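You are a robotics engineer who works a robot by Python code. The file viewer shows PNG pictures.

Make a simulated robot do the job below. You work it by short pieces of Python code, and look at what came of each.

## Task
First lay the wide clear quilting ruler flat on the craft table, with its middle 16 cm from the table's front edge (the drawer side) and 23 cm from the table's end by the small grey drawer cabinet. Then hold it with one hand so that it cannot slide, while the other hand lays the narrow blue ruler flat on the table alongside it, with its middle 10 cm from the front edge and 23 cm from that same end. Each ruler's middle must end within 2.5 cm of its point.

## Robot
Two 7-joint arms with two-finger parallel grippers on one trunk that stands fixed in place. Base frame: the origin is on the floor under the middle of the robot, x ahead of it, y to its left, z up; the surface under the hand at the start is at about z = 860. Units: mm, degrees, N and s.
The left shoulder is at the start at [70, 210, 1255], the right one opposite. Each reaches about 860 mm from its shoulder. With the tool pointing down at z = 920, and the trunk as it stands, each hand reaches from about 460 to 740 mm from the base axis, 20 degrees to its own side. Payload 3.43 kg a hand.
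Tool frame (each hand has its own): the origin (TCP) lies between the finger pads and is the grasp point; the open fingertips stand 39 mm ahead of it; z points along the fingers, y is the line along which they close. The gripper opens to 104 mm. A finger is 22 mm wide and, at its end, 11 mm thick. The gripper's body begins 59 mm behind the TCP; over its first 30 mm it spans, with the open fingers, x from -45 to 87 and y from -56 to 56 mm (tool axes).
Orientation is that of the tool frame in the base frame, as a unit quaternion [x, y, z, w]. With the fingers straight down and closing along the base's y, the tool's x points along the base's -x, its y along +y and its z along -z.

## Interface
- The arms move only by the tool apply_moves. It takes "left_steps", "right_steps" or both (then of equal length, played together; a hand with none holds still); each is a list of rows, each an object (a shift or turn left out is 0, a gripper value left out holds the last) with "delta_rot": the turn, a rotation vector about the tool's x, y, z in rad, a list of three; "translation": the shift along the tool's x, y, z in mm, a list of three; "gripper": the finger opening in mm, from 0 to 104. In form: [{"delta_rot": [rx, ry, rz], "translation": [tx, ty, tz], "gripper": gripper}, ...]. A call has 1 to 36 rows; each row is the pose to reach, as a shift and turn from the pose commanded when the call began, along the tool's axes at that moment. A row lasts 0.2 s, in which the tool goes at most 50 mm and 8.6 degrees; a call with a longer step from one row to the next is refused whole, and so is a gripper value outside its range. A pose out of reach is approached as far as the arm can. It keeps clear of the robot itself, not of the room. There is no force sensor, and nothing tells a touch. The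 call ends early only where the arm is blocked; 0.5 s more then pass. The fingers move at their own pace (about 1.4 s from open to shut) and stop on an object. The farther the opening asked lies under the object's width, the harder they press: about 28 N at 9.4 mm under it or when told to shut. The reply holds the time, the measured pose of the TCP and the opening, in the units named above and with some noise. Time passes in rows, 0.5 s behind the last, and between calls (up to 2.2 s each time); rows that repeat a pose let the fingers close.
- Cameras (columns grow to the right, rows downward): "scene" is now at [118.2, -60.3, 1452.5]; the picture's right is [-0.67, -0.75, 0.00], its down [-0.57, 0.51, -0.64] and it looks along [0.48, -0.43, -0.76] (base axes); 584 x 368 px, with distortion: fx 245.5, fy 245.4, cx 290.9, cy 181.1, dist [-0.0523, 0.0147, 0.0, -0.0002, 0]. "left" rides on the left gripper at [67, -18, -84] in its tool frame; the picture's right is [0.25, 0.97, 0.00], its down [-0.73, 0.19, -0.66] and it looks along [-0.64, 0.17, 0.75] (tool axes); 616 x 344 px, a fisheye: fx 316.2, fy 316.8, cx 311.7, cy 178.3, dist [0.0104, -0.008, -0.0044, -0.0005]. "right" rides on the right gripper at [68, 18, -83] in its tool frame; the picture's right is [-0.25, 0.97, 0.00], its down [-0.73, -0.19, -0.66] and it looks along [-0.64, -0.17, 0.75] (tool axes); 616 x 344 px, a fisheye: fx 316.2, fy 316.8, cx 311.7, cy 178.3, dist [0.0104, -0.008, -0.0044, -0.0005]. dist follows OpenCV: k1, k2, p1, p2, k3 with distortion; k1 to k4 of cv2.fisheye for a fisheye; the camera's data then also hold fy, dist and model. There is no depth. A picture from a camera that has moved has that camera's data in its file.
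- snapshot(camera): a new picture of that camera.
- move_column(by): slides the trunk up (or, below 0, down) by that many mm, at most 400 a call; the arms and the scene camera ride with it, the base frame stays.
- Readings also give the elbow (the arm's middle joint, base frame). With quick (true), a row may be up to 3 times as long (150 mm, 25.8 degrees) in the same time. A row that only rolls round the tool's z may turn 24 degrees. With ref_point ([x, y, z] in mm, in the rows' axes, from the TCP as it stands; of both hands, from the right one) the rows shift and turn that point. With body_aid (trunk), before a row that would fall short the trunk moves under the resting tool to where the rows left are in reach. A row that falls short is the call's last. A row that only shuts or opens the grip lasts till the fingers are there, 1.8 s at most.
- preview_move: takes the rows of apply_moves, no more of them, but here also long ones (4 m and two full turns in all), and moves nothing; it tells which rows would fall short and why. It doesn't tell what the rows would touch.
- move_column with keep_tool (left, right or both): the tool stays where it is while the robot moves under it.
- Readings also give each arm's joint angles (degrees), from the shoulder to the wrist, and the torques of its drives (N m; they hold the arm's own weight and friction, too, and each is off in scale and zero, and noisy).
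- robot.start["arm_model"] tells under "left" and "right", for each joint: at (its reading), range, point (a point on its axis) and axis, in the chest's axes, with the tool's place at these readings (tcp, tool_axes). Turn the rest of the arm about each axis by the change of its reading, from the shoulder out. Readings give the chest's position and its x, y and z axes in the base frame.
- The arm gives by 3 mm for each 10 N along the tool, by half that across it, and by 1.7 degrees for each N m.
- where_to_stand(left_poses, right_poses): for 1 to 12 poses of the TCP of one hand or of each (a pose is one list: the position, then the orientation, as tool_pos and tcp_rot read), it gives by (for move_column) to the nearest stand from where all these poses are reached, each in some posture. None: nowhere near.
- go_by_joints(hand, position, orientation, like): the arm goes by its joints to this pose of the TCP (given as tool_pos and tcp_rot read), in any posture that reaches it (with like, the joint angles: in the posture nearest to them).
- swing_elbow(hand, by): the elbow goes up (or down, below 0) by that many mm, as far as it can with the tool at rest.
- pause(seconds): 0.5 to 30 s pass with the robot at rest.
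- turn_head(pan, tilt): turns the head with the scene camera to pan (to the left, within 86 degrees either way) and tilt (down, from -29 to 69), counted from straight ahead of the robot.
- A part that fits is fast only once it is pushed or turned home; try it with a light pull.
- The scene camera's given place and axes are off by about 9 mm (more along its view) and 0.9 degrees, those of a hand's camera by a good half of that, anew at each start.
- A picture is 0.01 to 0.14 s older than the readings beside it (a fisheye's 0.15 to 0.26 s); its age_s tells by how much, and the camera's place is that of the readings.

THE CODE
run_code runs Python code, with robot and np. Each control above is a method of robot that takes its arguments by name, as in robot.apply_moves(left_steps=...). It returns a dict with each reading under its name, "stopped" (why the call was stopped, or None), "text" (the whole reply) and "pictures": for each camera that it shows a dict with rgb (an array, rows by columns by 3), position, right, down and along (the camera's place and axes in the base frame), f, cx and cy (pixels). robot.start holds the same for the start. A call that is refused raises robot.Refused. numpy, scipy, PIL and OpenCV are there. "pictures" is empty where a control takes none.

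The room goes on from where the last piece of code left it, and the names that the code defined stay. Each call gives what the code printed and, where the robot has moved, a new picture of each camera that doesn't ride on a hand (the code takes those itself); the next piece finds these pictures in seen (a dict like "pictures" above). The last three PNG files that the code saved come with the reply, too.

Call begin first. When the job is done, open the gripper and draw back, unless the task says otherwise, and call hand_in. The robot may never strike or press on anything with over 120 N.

Request:
begin()

```text
The code runs in /workdir/runs/start0.
clock: 0.0
left_tool_pos: [443.6, -48.7, 1230.2]
left_tcp_rot: [-0.001, 1.0, 0.001, -0.001]
left_opening: 104.1
left_joint angles: [143.8, -3.3, -118.0, 92.5, -54.6, 52.2, -170.9]
left_joint torques: [14.68, 6.31, 4.02, -6.4, 0.1, -0.08, -0.01]
left_elbow: [289.3, 162.2, 1530.7]
right_tool_pos: [343.8, -429.3, 1053.5]
right_tcp_rot: [0.001, 1.0, 0.0, -0.001]
right_opening: 103.7
right_joint angles: [-16.6, 117.5, 8.1, 126.6, -65.8, 14.8, 135.8]
right_joint torques: [9.28, 14.03, 6.43, -3.53, -0.08, 0.09, 0.04]
right_elbow: [146.0, -518.6, 1406.9]
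trunk travel left (down, up): [-750.0, 190.0]
chest position: [5.0, -3.0, 1254.7]
chest axes: [[1.0, 0.0002, -0.003], [-0.0002, 1.0, 0.0022], [0.003, -0.0022, 1.0]]
head pan, tilt: [-41.8, 49.6]
at 0 s; pictures: scene
```

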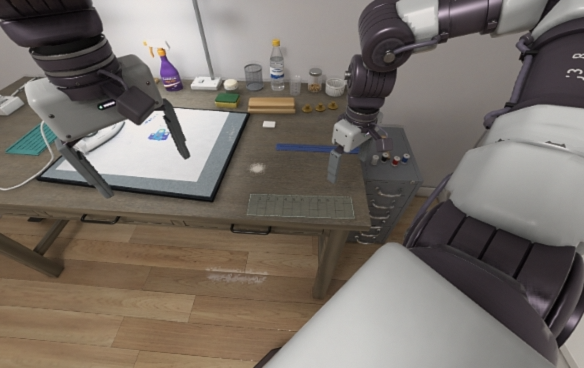

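```python
import json
from PIL import Image
s=robot.start
for k,v in s.items():
    if k not in('pictures','text'): print(k,v)
print(s['pictures'].keys())
p=s['pictures']['scene']
print({k:v for k,v in p.items() if k!='rgb'})
Image.fromarray(p['rgb']).resize((1752,1104),Image.LANCZOS).save('scene0.png')
for c in('left','right'):
    r=robot.snapshot(camera=c)
    print(r['text'])
    q=r['pictures'][c]
    print({k:v for k,v in q.items() if k!='rgb'})
    Image.fromarray(q['rgb']).resize((1232,688),Image.LANCZOS).save(c+'0.png')
```

```text
stopped None
clock 0.0
left_tool_pos [443.6, -48.7, 1230.2]
left_tcp_rot [-0.001, 1.0, 0.001, -0.001]
left_opening 104.1
left_joint angles [143.8, -3.3, -118.0, 92.5, -54.6, 52.2, -170.9]
left_joint torques [14.68, 6.31, 4.02, -6.4, 0.1, -0.08, -0.01]
left_elbow [289.3, 162.2, 1530.7]
right_tool_pos [343.8, -429.3, 1053.5]
right_tcp_rot [0.001, 1.0, 0.0, -0.001]
right_opening 103.7
right_joint angles [-16.6, 117.5, 8.1, 126.6, -65.8, 14.8, 135.8]
right_joint torques [9.28, 14.03, 6.43, -3.53, -0.08, 0.09, 0.04]
right_elbow [146.0, -518.6, 1406.9]
trunk travel left (down, up) [-750.0, 190.0]
chest position [5.0, -3.0, 1254.7]
chest axes [[1.0, 0.0002, -0.003], [-0.0002, 1.0, 0.0022], [0.003, -0.0022, 1.0]]
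head pan, tilt [-41.8, 49.6]
arm_model {'left': {'at': [143.83, -3.28, -118.03, 92.54, -54.61, 52.2, -170.86], 'range': [[-66.0, 170.0], [-23.0, 147.0], [-147.0, 147.0], [2.0, 144.0], [-84.0, 84.0], [-115.0, 115.0], [-172.0, 172.0]], 'point': [[66.2, 141.6, 0.1], [66.2, 212.3, 0.0], [128.8, 206.4, 86.0], [285.2, 165.9, 277.3], [375.8, -33.0, 223.1], [435.1, -42.6, 177.0], [435.3, -42.8, 122.0]], 'axis': [[0.0, -1.0, 0.0022], [-0.8091, 0.0013, 0.5877], [-0.5867, 0.0554, -0.8079], [0.73, 0.4681, -0.4981], [-0.6017, 0.0944, -0.7931], [0.1584, 0.9874, -0.0027], [-0.0044, 0.0034, 1.0]], 'slides': [False, False, False, False, False, False, False], 'tcp': [436.0, -43.3, -22.5], 'tool_axes': [[-1.0, -0.0005, -0.0044], [-0.0005, 1.0, -0.0034], [0.0044, -0.0034, -1.0]]}, 'right': {'at': [-16.63, 117.51, 8.13, 126.59, -65.85, 14.82, 135.84], 'range': [[-66.0, 170.0], [-23.0, 147.0], [-147.0, 147.0], [2.0, 144.0], [-84.0, 84.0], [-115.0, 115.0], [-172.0, 172.0]], 'point': [[66.2, -136.0, 0.7], [66.2, -206.7, 0.9], [80.2, -301.1, 48.3], [142.6, -519.4, 154.1], [322.6, -410.3, 74.1], [336.9, -424.0, 1.0], [337.1, -424.2, -54.0]], 'axis': [[0.0, -1.0, 0.0022], [-0.959, 0.0006, 0.2833], [0.1309, -0.886, 0.4449], [0.1131, 0.4592, 0.8811], [0.6922, -0.6726, 0.2617], [0.6967, 0.7174, 0.001], [0.0051, -0.0035, -1.0]], 'slides': [False, False, False, False, False, False, False], 'tcp': [337.9, -424.7, -198.5], 'tool_axes': [[-1.0, 0.0, -0.0051], [0.0, 1.0, -0.0035], [0.0051, -0.0035, -1.0]]}}
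dict_keys(['scene', 'right', 'left'])
{'position': array([ 118.2,  -60.3, 1452.5]), 'right': array([-6.667e-01, -7.453e-01,  3.000e-04]), 'down': array([-0.5699,  0.5095, -0.6446]), 'along': array([ 0.4803, -0.43  , -0.7645]), 'f': 245.5, 'cx': 290.9, 'cy': 181.1, 'fy': 245.4, 'dist': array([-0.0523,  0.0147,  0.    , -0.0002,  0.    ]), 'model': 'radial', 'age_s': 0.029}
taken
{'position': array([ 376.6,  -65.8, 1311.6]), 'right': array([-0.252 ,  0.9677,  0.0017]), 'down': array([0.7297, 0.1889, 0.6571]), 'along': array([ 0.6356,  0.1669, -0.7538]), 'f': 316.2, 'cx': 311.7, 'cy': 178.3, 'fy': 316.8, 'dist': array([ 0.0104, -0.008 , -0.0044, -0.0005]), 'model': 'fisheye', 'age_s': 0.218}
taken
{'position': array([ 276.7, -412.9, 1135.1]), 'right': array([0.2534, 0.9673, 0.0025]), 'down': array([ 0.7295, -0.1928,  0.6563]), 'along': array([ 0.6353, -0.1645, -0.7546]), 'f': 316.2, 'cx': 311.7, 'cy': 178.3, 'fy': 316.8, 'dist': array([ 0.0104, -0.008 , -0.0044, -0.0005]), 'model': 'fisheye', 'age_s': 0.188}
at 0 s; pictures: scene0.png, left0.png, right0.png
```

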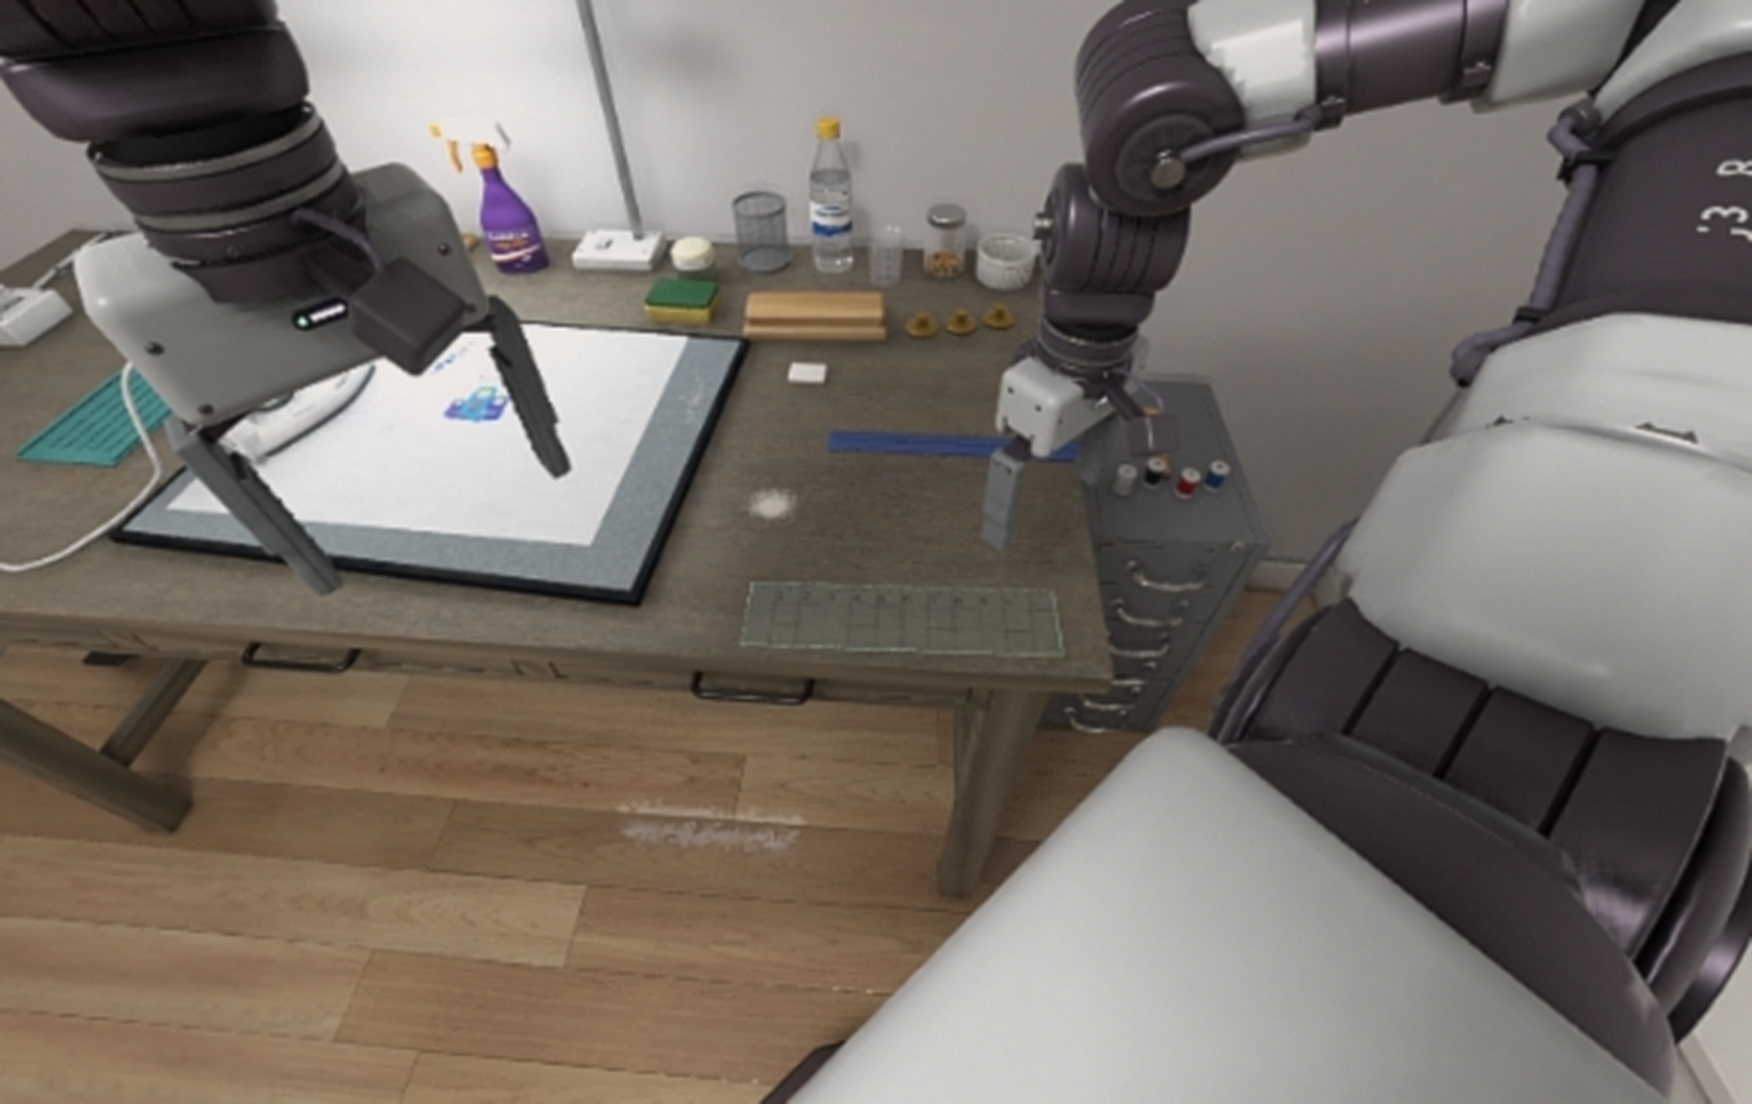

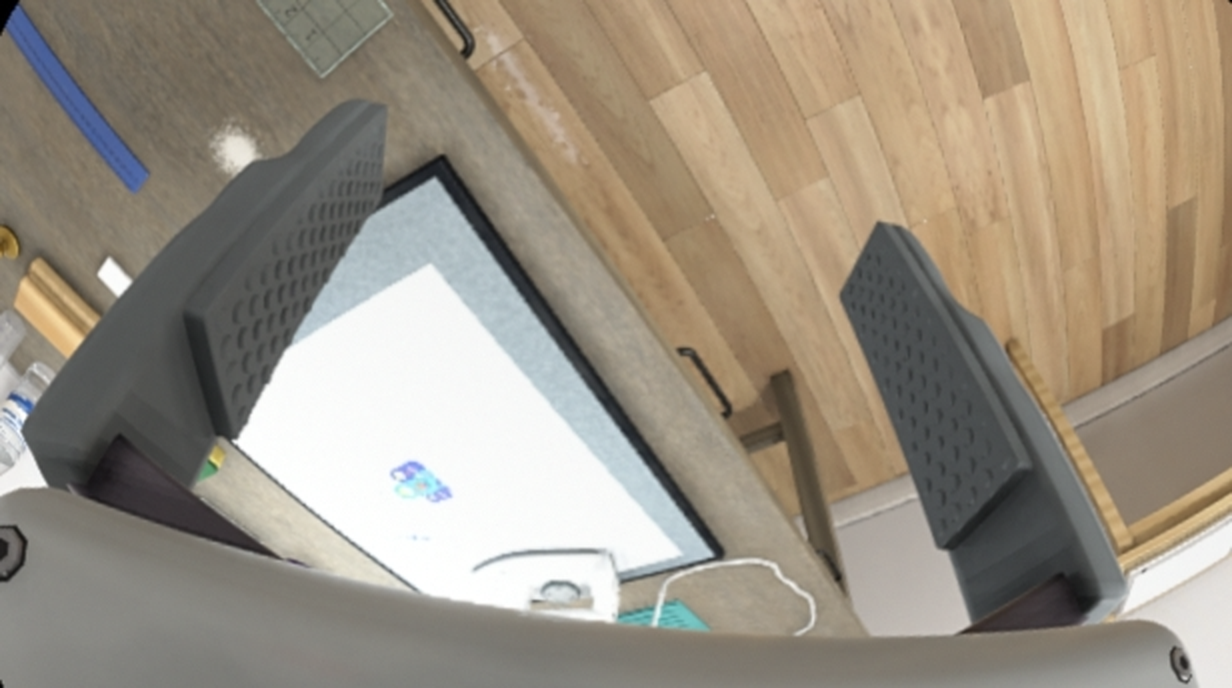

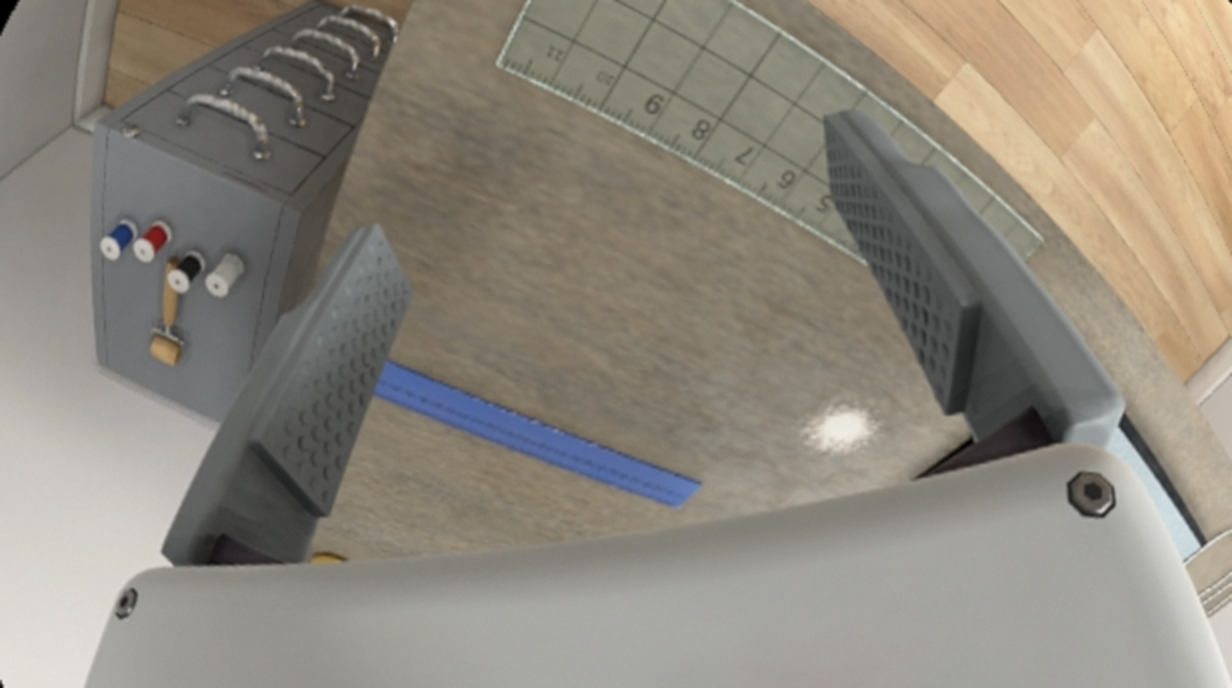

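```python
import cv2
from scipy.spatial.transform import Rotation as Rot
from PIL import ImageDraw
def Kmat(p): return np.array([[p['f'],0,p['cx']],[0,p.get('fy',p['f']),p['cy']],[0,0,1.]])
def Rc(p):
    R=np.array([p['right'],p['down'],p['along']],float)
    u,_,vt=np.linalg.svd(R); return u@vt
def proj(p,X):
    X=np.asarray(X,float).reshape(-1,3)
    c=(X-np.asarray(p['position']))@Rc(p).T
    d=np.asarray(p['dist'],float)
    if p['model']=='fisheye':
        r=np.hypot(c[:,0],c[:,1]); th=np.arctan2(r,c[:,2])
        td=th*(1+d[0]*th**2+d[1]*th**4+d[2]*th**6+d[3]*th**8)
        s=td/np.maximum(r,1e-9); x=c[:,0]*s; y=c[:,1]*s
        bad=th>1.4
    else:
        z=np.maximum(c[:,2],1e-6); a=c[:,0]/z;b=c[:,1]/z;r2=a*a+b*b
        k=1+d[0]*r2+d[1]*r2**2+d[4]*r2**3
        x=a*k+2*d[2]*a*b+d[3]*(r2+2*a*a); y=b*k+d[2]*(r2+2*b*b)+2*d[3]*a*b
        bad=(c[:,2]<=0)|(r2>4)
    o=np.stack([p['f']*x+p['cx'],p['fy']*y+p['cy']],1); o[bad]=-1e4
    return o
def ray(p,uv):
    uv=np.asarray(uv,float).reshape(-1,1,2); d=np.asarray(p['dist'],float)
    if p['model']=='fisheye':
        x=(uv[:,0,0]-p['cx'])/p['f'];y=(uv[:,0,1]-p['cy'])/p['fy'];td=np.hypot(x,y);th=td.copy()
        for _ in range(20): th=td/(1+d[0]*th**2+d[1]*th**4+d[2]*th**6+d[3]*th**8)
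        s=np.sin(th)/np.maximum(td,1e-9); v=np.stack([x*s,y*s,np.cos(th)],1)
    else:
        n=cv2.undistortPointsIter(uv,Kmat(p),d,None,None,(3,100,1e-9))[:,0]
        v=np.c_[n,np.ones(len(n))]; v/=np.linalg.norm(v,axis=1)[:,None]
    return v@Rc(p)
def hit(p,uv,z=860):
    v=ray(p,uv);o=np.asarray(p['position']);t=(z-o[2])/v[:,2];return o+v*t[:,None]
def tri(obs):
    A=np.zeros((3,3));b=np.zeros(3)
    for p,uv in obs:
        v=ray(p,uv)[0];M=np.eye(3)-np.outer(v,v);A+=M;b+=M@np.asarray(p['position'])
    X=np.linalg.solve(A,b)
    return X,[np.round(proj(p,X)[0]-np.asarray(uv),1) for p,uv in obs]
def save(p,name,s=2):
    im=Image.fromarray(p['rgb']);im.resize((im.width*s,im.height*s),Image.LANCZOS).save(name)
sc0=s['pictures']['scene']; L0=s['pictures']['left']; R0=s['pictures']['right']
up=lambda pts,k:(np.array(pts,float)+.5)/k-.5
print('front edge',hit(sc0,up([[0,613],[400,640],[700,660],[1110,680]],3)))
print('end',hit(sc0,up([[1110,680],[1090,530],[1078,470]],3)))
print('clear',hit(sc0,up([[750,582],[1055,590],[1063,654],[741,643]],3)))
print('blue',hit(sc0,up([[830,432],[829,449],[1076,461],[1076,443]],3)))
print('R clear',hit(R0,up([[497,65],[1043,241]],2)))
print('R blue',hit(R0,up([[702,484],[679,507]],2)))
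print('L clear',hit(L0,up([[322,77],[393,15]],2)))
print('L blue',hit(L0,up([[150,176],[134,192]],2)))
print(tri([(sc0,up([750,582],3)),(L0,up([322,77],2))]))
print(tri([(sc0,up([741,643],3)),(L0,up([393,15],2)),(R0,up([1043,241],2))]))
print(tri([(sc0,up([1055,590],3)),(R0,up([497,65],2))]))
print(tri([(sc0,up([829,449],3)),(R0,up([702,484],2)),(L0,up([150,176],2))]))
```

```text
front edge [[1014.78529434  330.21751799  860.        ]
 [ 705.1706288    28.08482621  860.        ]
 [ 493.16776911 -178.68639709  860.        ]
 [ 224.78549186 -446.5016974   860.        ]]
end [[ 224.78549186 -446.5016974   860.        ]
 [ 350.4527064  -580.30663681  860.        ]
 [ 416.78539501 -644.59011225  860.        ]]
clear [[ 536.58431554 -267.1641086   860.        ]
 [ 324.474684   -489.15616191  860.        ]
 [ 271.53858797 -436.18747239  860.        ]
 [ 483.03204555 -218.2177098   860.        ]]
blue [[ 658.1478814  -472.64903374  860.        ]
 [ 635.59670144 -452.46595086  860.        ]
 [ 427.7614101  -654.92067985  860.        ]
 [ 447.28803704 -679.94812697  860.        ]]
R clear [[ 330.66199862 -483.70504369  860.        ]
 [ 484.35508536 -216.18765058  860.        ]]
R blue [[ 638.51925702 -449.33205491  860.        ]
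 [ 661.82483498 -470.61933636  860.        ]]
L clear [[ 541.71187553 -259.53613508  860.        ]
 [ 486.10323646 -206.59935483  860.        ]]
L blue [[ 653.1082196  -443.70302218  860.        ]
 [ 673.11555671 -468.26310468  860.        ]]
(array([ 550.91374163, -272.0973998 ,  837.64597052]), [array([-0.5,  0.8]), array([-1.7,  0.4])])
(array([ 486.87515304, -213.71165325,  855.18214982]), [array([-1.8,  0.9]), array([-3.5, -0.7]), array([-0.5, -0.7])])
(array([ 325.54268816, -482.81747425,  867.55478098]), [array([-1.2, -0.6]), array([-2.5, -3.4])])
(array([ 652.91800684, -454.44023887,  848.8921664 ]), [array([-2.5, -0.4]), array([-2.4,  0.3]), array([-1. , -3.3])])
at 0 s; pictures: none, as the robot has not moved
```

```python
C=np.array([225.,-446.,0]); ang=np.radians(44.5)
U=np.array([np.cos(ang),np.sin(ang),0]); V=np.array([np.sin(ang),-np.cos(ang),0]); Z=np.array([0,0,1.])
def W(u,v,z): return C+u*U+v*V+z*Z
def T(X):
    X=np.asarray(X,float)-C; return np.round(np.stack([X@U,X@V,X@Z],-1),1)
cmd={h:[np.array(s[h+'_tool_pos']),Rot.from_quat([0,1,0,0]).as_matrix()] for h in('left','right')}
last=s
def meas(h,r=None):
    r=r or last
    return np.array(r[h+'_tool_pos']),Rot.from_quat(r[h+'_tcp_rot']).as_matrix()
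def mkrows(h,pos,R=None,grip=None,step=35,astep=7,n=None,start=None,ease=False):
    p0,R0=cmd[h]; R=R0 if R is None else R
    t=R0.T@(np.asarray(pos,float)-p0); rv=Rot.from_matrix(R0.T@R).as_rotvec()
    if n is None: n=max(1,int(np.ceil(max(np.linalg.norm(t)/step,np.degrees(np.linalg.norm(rv))/astep))))
    rows=[]
    for i in range(1,n+1):
        f=i/n
        if ease: f=(1-np.cos(np.pi*f))/2
        row={'translation':(t*f).tolist(),'delta_rot':(rv*f).tolist()}
        if grip is not None: row['gripper']=float(grip)
        rows.append(row)
    return rows
def rep(h):
    p,R=meas(h); e=Rot.from_matrix(R@cmd[h][1].T).as_rotvec()
    print(h,'T',T(p),'err',np.round(T(p)-T(cmd[h][0]),1),'rot err',np.round(np.degrees([e@U,e@V,e@Z]),2),'open',last[h+'_opening'],'q',last[h+'_joint angles'],'tau',last[h+'_joint torques'])
def move(h,pos,R=None,grip=None,step=35,astep=7,n=None,hold=0,ease=False,quiet=False):
    global last
    rows=mkrows(h,pos,R,grip,step,astep,n,ease=ease); rows+= [rows[-1]]*hold
    assert len(rows)<=36,len(rows)
    r=robot.apply_moves(**{h+'_steps':rows}); last=r
    cmd[h]=[np.asarray(pos,float),cmd[h][1] if R is None else R]
    if r['stopped']: print('STOPPED',r['text'])
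    if not quiet: rep(h)
    return r
def prev(h,pos,R=None,**k):
    r=robot.preview_move(**{h+'_steps':mkrows(h,pos,R,**k)}); print(r['text']); return r
Rt=np.stack([-U,-V,-Z],1); print(np.linalg.det(Rt))
print(T(cmd['right'][0]),T(cmd['left'][0]))
prev('right',W(130,100,1030),Rt)
r=move('right',W(130,100,1030),Rt); print(r['text']); print(r['pictures'].keys())
shots=[]
def snap(c,name=None,k=2):
    r=robot.snapshot(camera=c); p=r['pictures'][c]; p['cam']=c
    if c!='scene': p['tool']=meas(c)
    shots.append(p)
    if name: save(p,name,k)
    return p
a=snap('right','a.png')
```

```text
1.0
[  96.4   71.4 1053.5] [ 434.4 -130.2 1230.2]
every row is in reach
right T [ 130.4   99.7 1029.1] err [ 0.4 -0.3 -0.9] rot err [0.36 0.02 0.02] open 103.7 q [-30.1, 123.5, 12.0, 118.6, -56.9, 14.9, 91.1] tau [11.81, 11.31, 6.12, -3.12, -0.17, 0.2, 0.07]
clock: 2.5
left_tool_pos: [443.8, -48.7, 1230.5]
left_tcp_rot: [-0.001, 1.0, 0.001, -0.001]
left_opening: 104.1
left_joint angles: [143.9, -3.3, -118.0, 92.5, -54.7, 52.3, -170.9]
left_joint torques: [14.98, 6.84, 4.44, -6.42, 0.05, -0.06, -0.09]
left_elbow: [290.6, 161.6, 1530.7]
right_tool_pos: [387.9, -425.7, 1029.1]
right_tcp_rot: [-0.379, 0.926, 0.003, -0.001]
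right_opening: 103.7
right_joint angles: [-30.1, 123.5, 12.0, 118.6, -56.9, 14.9, 91.1]
right_joint torques: [11.81, 11.31, 6.12, -3.12, -0.17, 0.2, 0.07]
right_elbow: [196.6, -503.6, 1414.4]
right joints allow a turn about the tool's z of: [80.0, -270.0]
trunk travel left (down, up): [-750.0, 190.0]
chest position: [5.4, -2.9, 1254.7]
chest axes: [[1.0, 0.0, -0.0034], [0.0, 1.0, 0.0022], [0.0034, -0.0022, 1.0]]
head pan, tilt: [-41.8, 49.6]
dict_keys([])
at 2 s; pictures: scene, a.png
```

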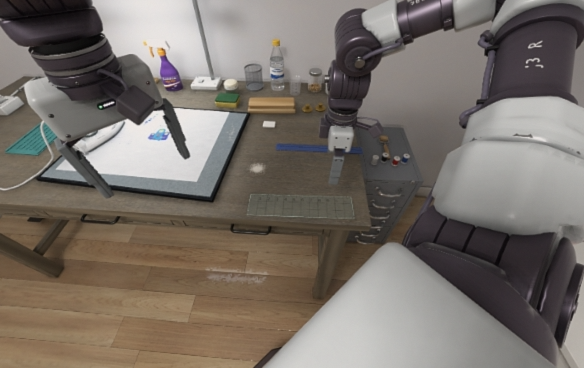

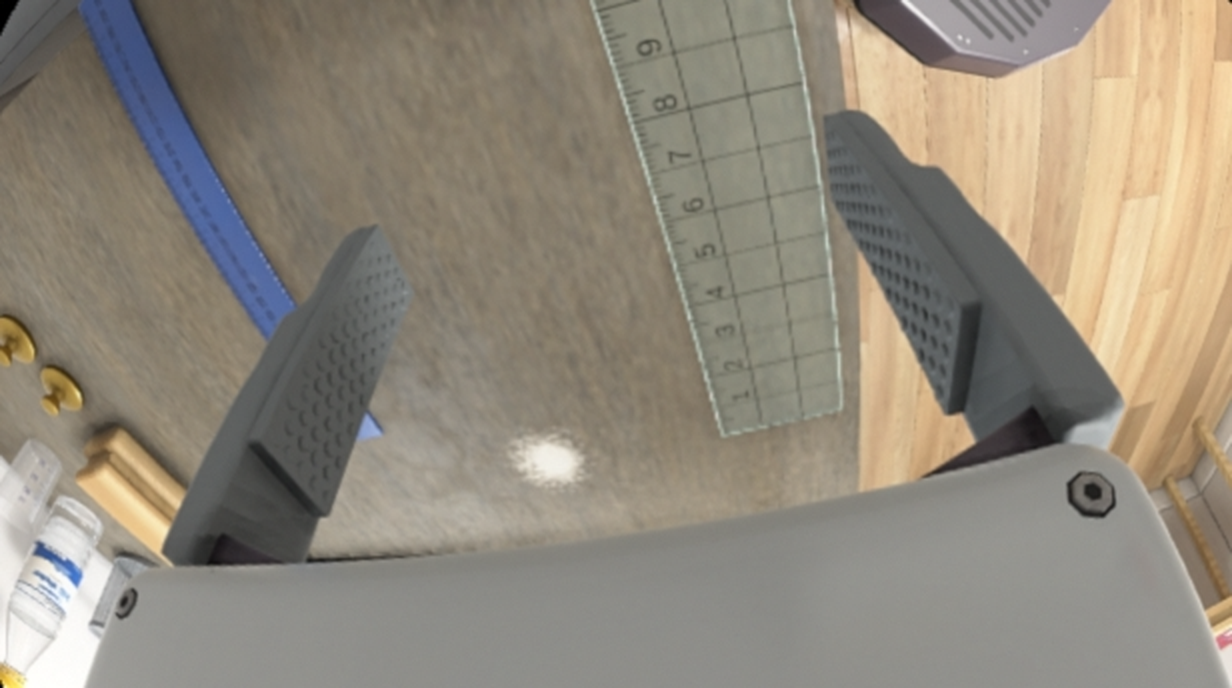

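```python
def top(p,name=None,z=860,ur=(-60,480),vr=(-40,420),k=2.5,grid=50,rects=()):
    us=np.arange(ur[1],ur[0],-1/k);vs=np.arange(vr[1],vr[0],-1/k)
    uu,vv=np.meshgrid(us,vs)
    X=C+uu[...,None]*U+vv[...,None]*V+z*Z
    m=proj(p,X.reshape(-1,3)).reshape(len(vs),len(us),2).astype(np.float32)
    im=cv2.remap(p['rgb'],m[...,0],m[...,1],cv2.INTER_CUBIC)
    I=Image.fromarray(im);d=ImageDraw.Draw(I)
    if grid:
        for u in range(int(np.ceil(ur[0]/grid))*grid,int(ur[1])+1,grid):
            for v in range(int(np.ceil(vr[0]/grid))*grid,int(vr[1])+1,grid):
                x=(ur[1]-u)*k;y=(vr[1]-v)*k;d.line([x-4,y,x+4,y],fill='red');d.line([x,y-4,x,y+4],fill='red')
            d.text(((ur[1]-u)*k+2,2),str(u),fill='yellow')
        for v in range(int(np.ceil(vr[0]/grid))*grid,int(vr[1])+1,grid): d.text((2,(vr[1]-v)*k+2),str(v),fill='yellow')
    for rc in rects:
        pts=[((ur[1]-a)*k,(vr[1]-b)*k) for a,b in rc]; d.line(pts+pts[:1],fill='lime')
    if name:I.save(name)
    return I
def Rx(h_R,deg,axis): return Rot.from_rotvec(np.radians(deg)*np.asarray(axis)).as_matrix()@h_R
top(a,'ta.png')
prev('right',W(20,130,1090),Rt)
move('right',W(20,130,1090),Rt,hold=1)
b=snap('right','b.png'); top(b,'tb.png')
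```

```text
every row is in reach
right T [  20.6  129.  1091.3] err [ 0.6 -1.   1.3] rot err [0.36 0.02 0.02] open 103.7 q [-0.2, 119.2, -10.1, 111.7, -69.3, 23.4, 68.9] tau [7.82, 16.6, 6.2, -4.33, -0.3, 0.17, -0.05]
at 4 s; pictures: scene, ta.png, b.png, tb.png
```

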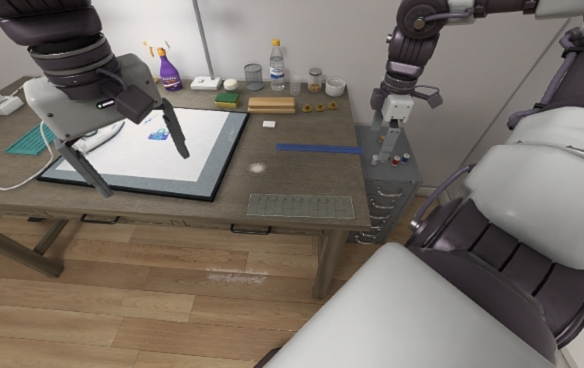

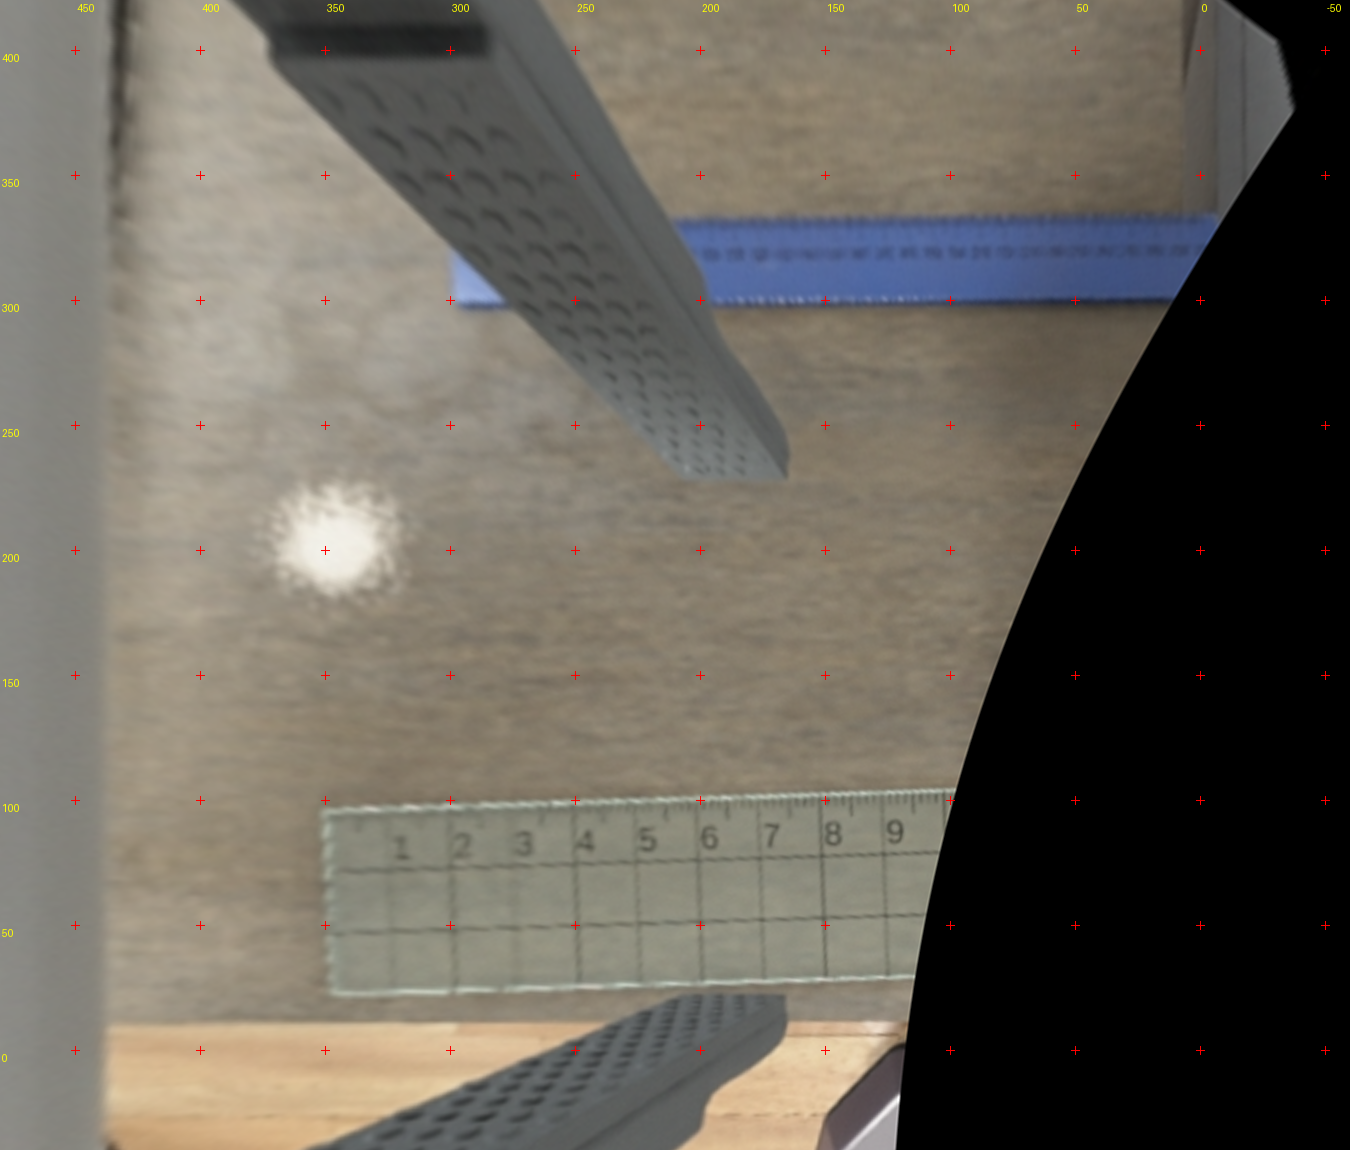

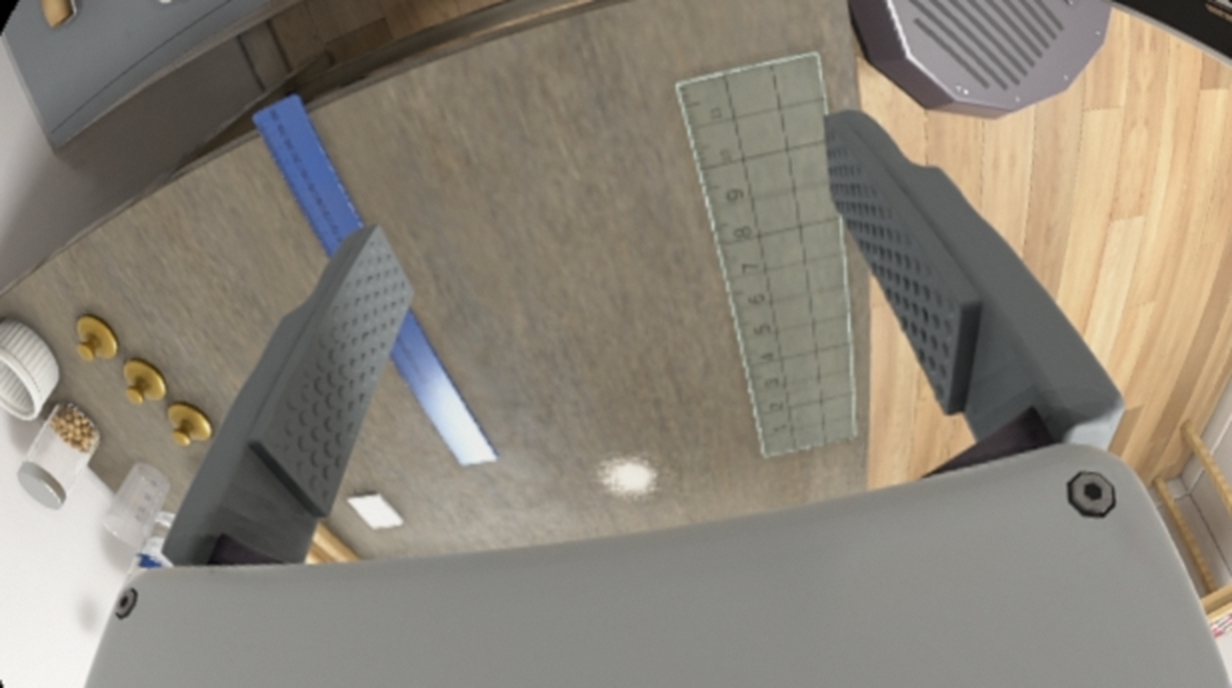

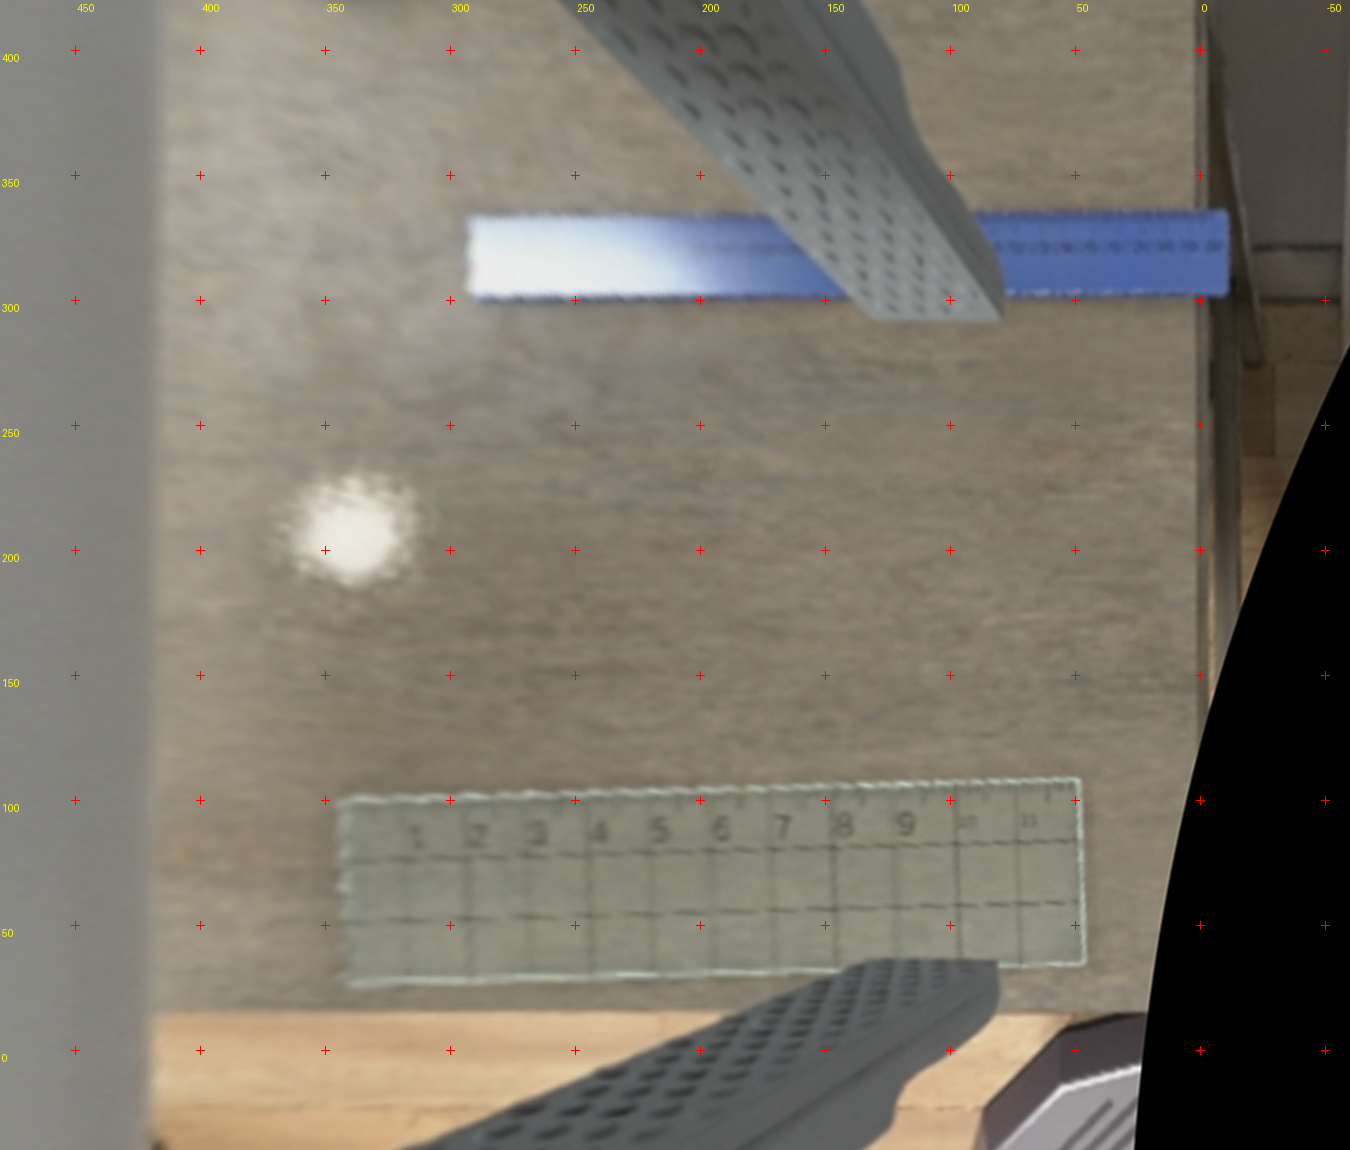

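```python
cal=[a,b]
for (u,v,z,yaw) in [(60,130,1030,-50),(150,200,1030,-100),(170,180,1030,40),(150,70,970,0)]:
    R=Rx(Rt,yaw,Z)
    move('right',W(u,v,z),R,hold=2,astep=8)
    cal.append(snap('right'))
im=np.vstack([np.hstack([cal[2]['rgb'],cal[3]['rgb']]),np.hstack([cal[4]['rgb'],cal[5]['rgb']])])
Image.fromarray(im).save('views.png')
gs=[]
for g in (104,76,33,0):
    move('right',cmd['right'][0],grip=g,hold=2)
    gs.append(snap('right'))
im=np.vstack([np.hstack([gs[0]['rgb'],gs[1]['rgb']]),np.hstack([gs[2]['rgb'],gs[3]['rgb']])])
Image.fromarray(im).resize((1848,1032),Image.LANCZOS).save('grips.png')
```

```text
right T [  62.1  127.9 1031.3] err [ 2.1 -2.1  1.3] rot err [ 0.25 -0.07 -0.  ] open 103.7 q [-17.4, 113.8, 3.0, 113.0, -66.7, 14.9, 125.7] tau [9.82, 14.85, 7.0, -2.99, -0.04, 0.14, 0.02]
right T [ 149.5  200.  1030.8] err [-0.5  0.   0.8] rot err [ 0.04 -0.25  0.32] open 103.7 q [-47.8, 124.4, 28.8, 90.9, -65.4, 21.8, 173.1] tau [14.42, 10.62, 6.23, -4.1, -0.06, 0.14, -0.09]
right T [ 169.8  177.8 1030.3] err [-0.2 -2.2  0.3] rot err [ 0.11  0.   -0.18] open 103.7 q [-41.5, 134.5, 11.2, 98.3, -46.6, 26.1, 45.8] tau [15.82, 9.8, 5.7, -4.6, -0.17, 0.14, 0.07]
right T [150.   66.5 969.2] err [ 0.  -3.5 -0.8] rot err [ 0.    0.   -0.19] open 103.7 q [-43.2, 125.6, 15.4, 123.7, -49.0, 3.9, 99.3] tau [13.23, 9.58, 5.85, -2.92, -0.13, 0.18, -0.01]
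right T [149.9  66.9 969.4] err [-0.1 -3.1 -0.6] rot err [-0.11 -0.04  0.06] open 103.7 q [-43.2, 125.6, 15.3, 123.6, -49.0, 4.0, 99.1] tau [12.09, 9.23, 5.95, -2.54, -0.16, 0.11, 0.08]
right T [149.9  66.7 969.3] err [-0.1 -3.3 -0.7] rot err [0.   0.   0.06] open 76.0 q [-43.2, 125.6, 15.3, 123.5, -49.0, 4.1, 99.0] tau [12.32, 8.9, 5.3, -2.18, -0.16, 0.15, -0.02]
right T [149.9  66.9 969.2] err [-0.1 -3.1 -0.8] rot err [ 0.21  0.09 -0.09] open 32.4 q [-43.2, 125.6, 15.3, 123.4, -49.0, 4.3, 98.9] tau [12.4, 9.45, 5.9, -2.49, -0.05, 0.19, 0.05]
right T [149.8  66.6 969.8] err [-0.2 -3.4 -0.2] rot err [ 0.36  0.02 -0.09] open 0.0 q [-43.3, 125.6, 15.3, 123.2, -48.9, 4.5, 98.8] tau [12.84, 9.99, 5.99, -2.37, -0.18, 0.14, 0.0]
at 18 s; pictures: scene, views.png, grips.png
```

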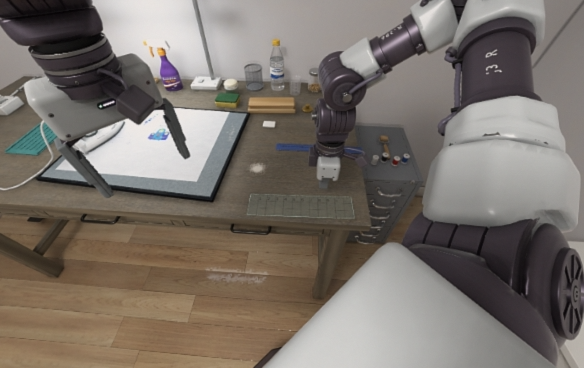

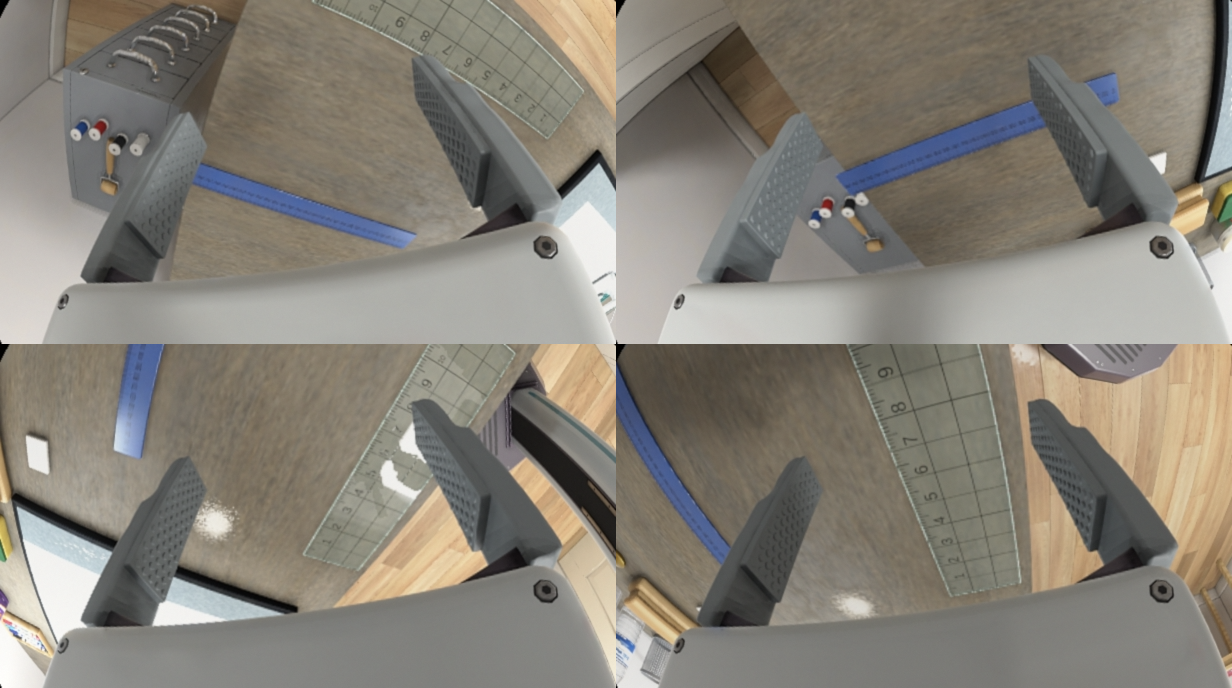

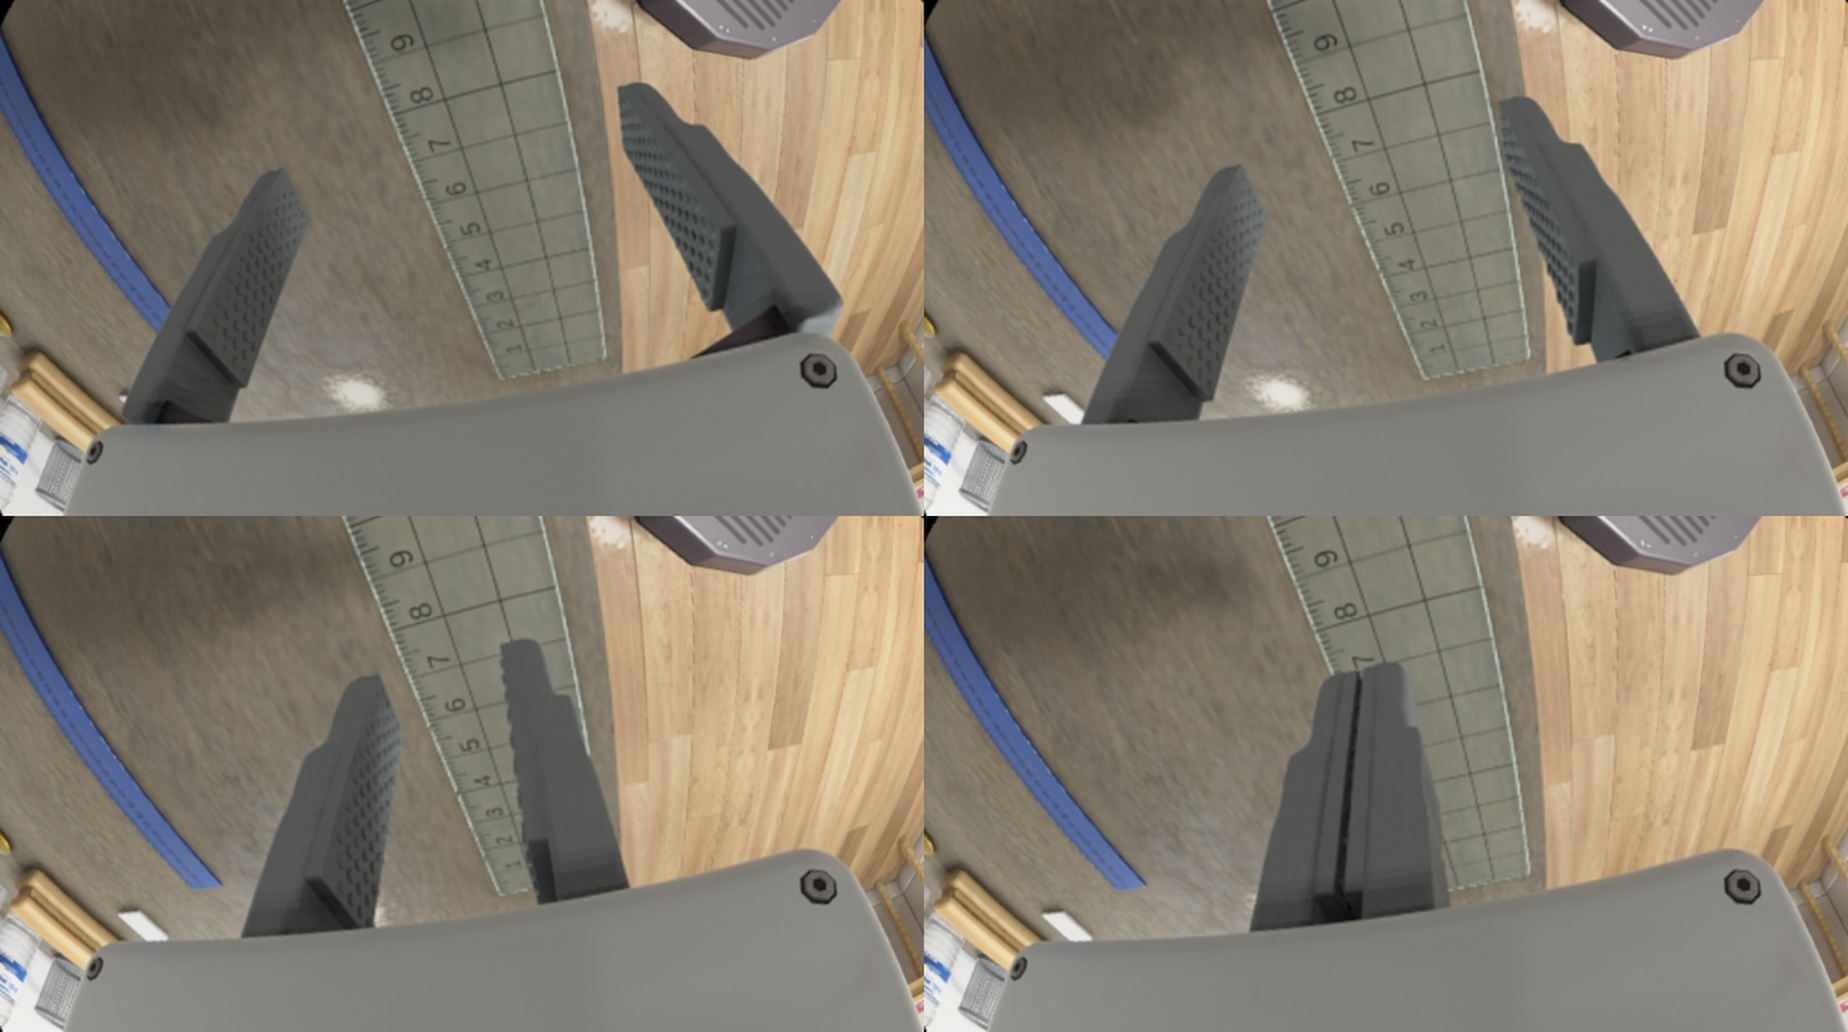

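```python
def toolcam(p):
    # camera in tool frame (nominal)
    q=dict(p); P,R=p['tool']
    q['position']=R.T@(np.asarray(p['position'])-P)
    for k in('right','down','along'): q[k]=R.T@np.asarray(p[k])
    return q
for p in cal+gs:
    q=toolcam(p); print(np.round(q['position'],1),np.round(q['right'],4),np.round(q['along'],4))
q=toolcam(gs[0])
pts={104:[(283,168),(618,87)],76:[(1241-924,164),(1499-924,101)],32.4:[(377,675-516),(500,644-516)],0:[(1357-924,671-516),(1362-924,670-516)]}
for g,pp in pts.items():
    v=ray(q,up(pp,1.5));t=(11-q['position'][0])/v[:,0];print(g,np.round(q['position']+v*t[:,None],1).tolist())
v=ray(q,up([(309,215)],1.5));t=(-11-q['position'][0])/v[:,0];print(np.round(q['position']+v*t[:,None],1))
ims=[np.array(top(p,z=855,ur=(-40,460),vr=(-20,380),k=1.3)) for p in cal]
Image.fromarray(np.vstack([np.hstack(ims[:3]),np.hstack(ims[3:])])).save('tops.png')
```

```text
[ 66.8  17.  -82.4] [-0.2514  0.9679  0.0025] [-0.6346 -0.1669  0.7546]
[ 66.9  17.8 -81.6] [-0.2553  0.9669  0.0017] [-0.6336 -0.1686  0.755 ]
[ 69.8  16.9 -81.3] [-2.519e-01  9.677e-01  6.000e-04] [-0.6357 -0.166   0.7538]
[ 68.4  16.4 -83.1] [-2.536e-01  9.673e-01 -7.000e-04] [-0.6337 -0.1655  0.7557]
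[ 69.1  18.1 -82. ] [-2.504e-01  9.681e-01 -8.000e-04] [-0.6368 -0.164   0.7533]
[ 67.2  16.9 -81.7] [-2.527e-01  9.676e-01  6.000e-04] [-0.6366 -0.1667  0.753 ]
[ 67.8  17.4 -81.8] [-2.536e-01  9.672e-01 -3.000e-04] [-0.6371 -0.1668  0.7525]
[ 67.7  17.4 -81.9] [-2.535e-01  9.673e-01  2.000e-04] [-0.6366 -0.167   0.7529]
[ 66.4  17.2 -82.6] [-0.2504  0.9682  0.0018] [-0.635  -0.1655  0.7546]
[ 66.3  16.5 -81.8] [-0.2503  0.9683  0.0026] [-0.6358 -0.1664  0.7536]
104 [[11.0, -63.8, 57.1], [11.0, 50.4, 55.7]]
76 [[11.0, -48.3, 51.4], [11.0, 35.5, 50.9]]
32.4 [[11.0, -25.3, 42.3], [11.0, 12.0, 42.7]]
0 [[11.0, -7.4, 35.4], [11.0, -5.9, 35.3]]
[[-11.  -64.4  58.8]]
at 18 s; pictures: tops.png
```

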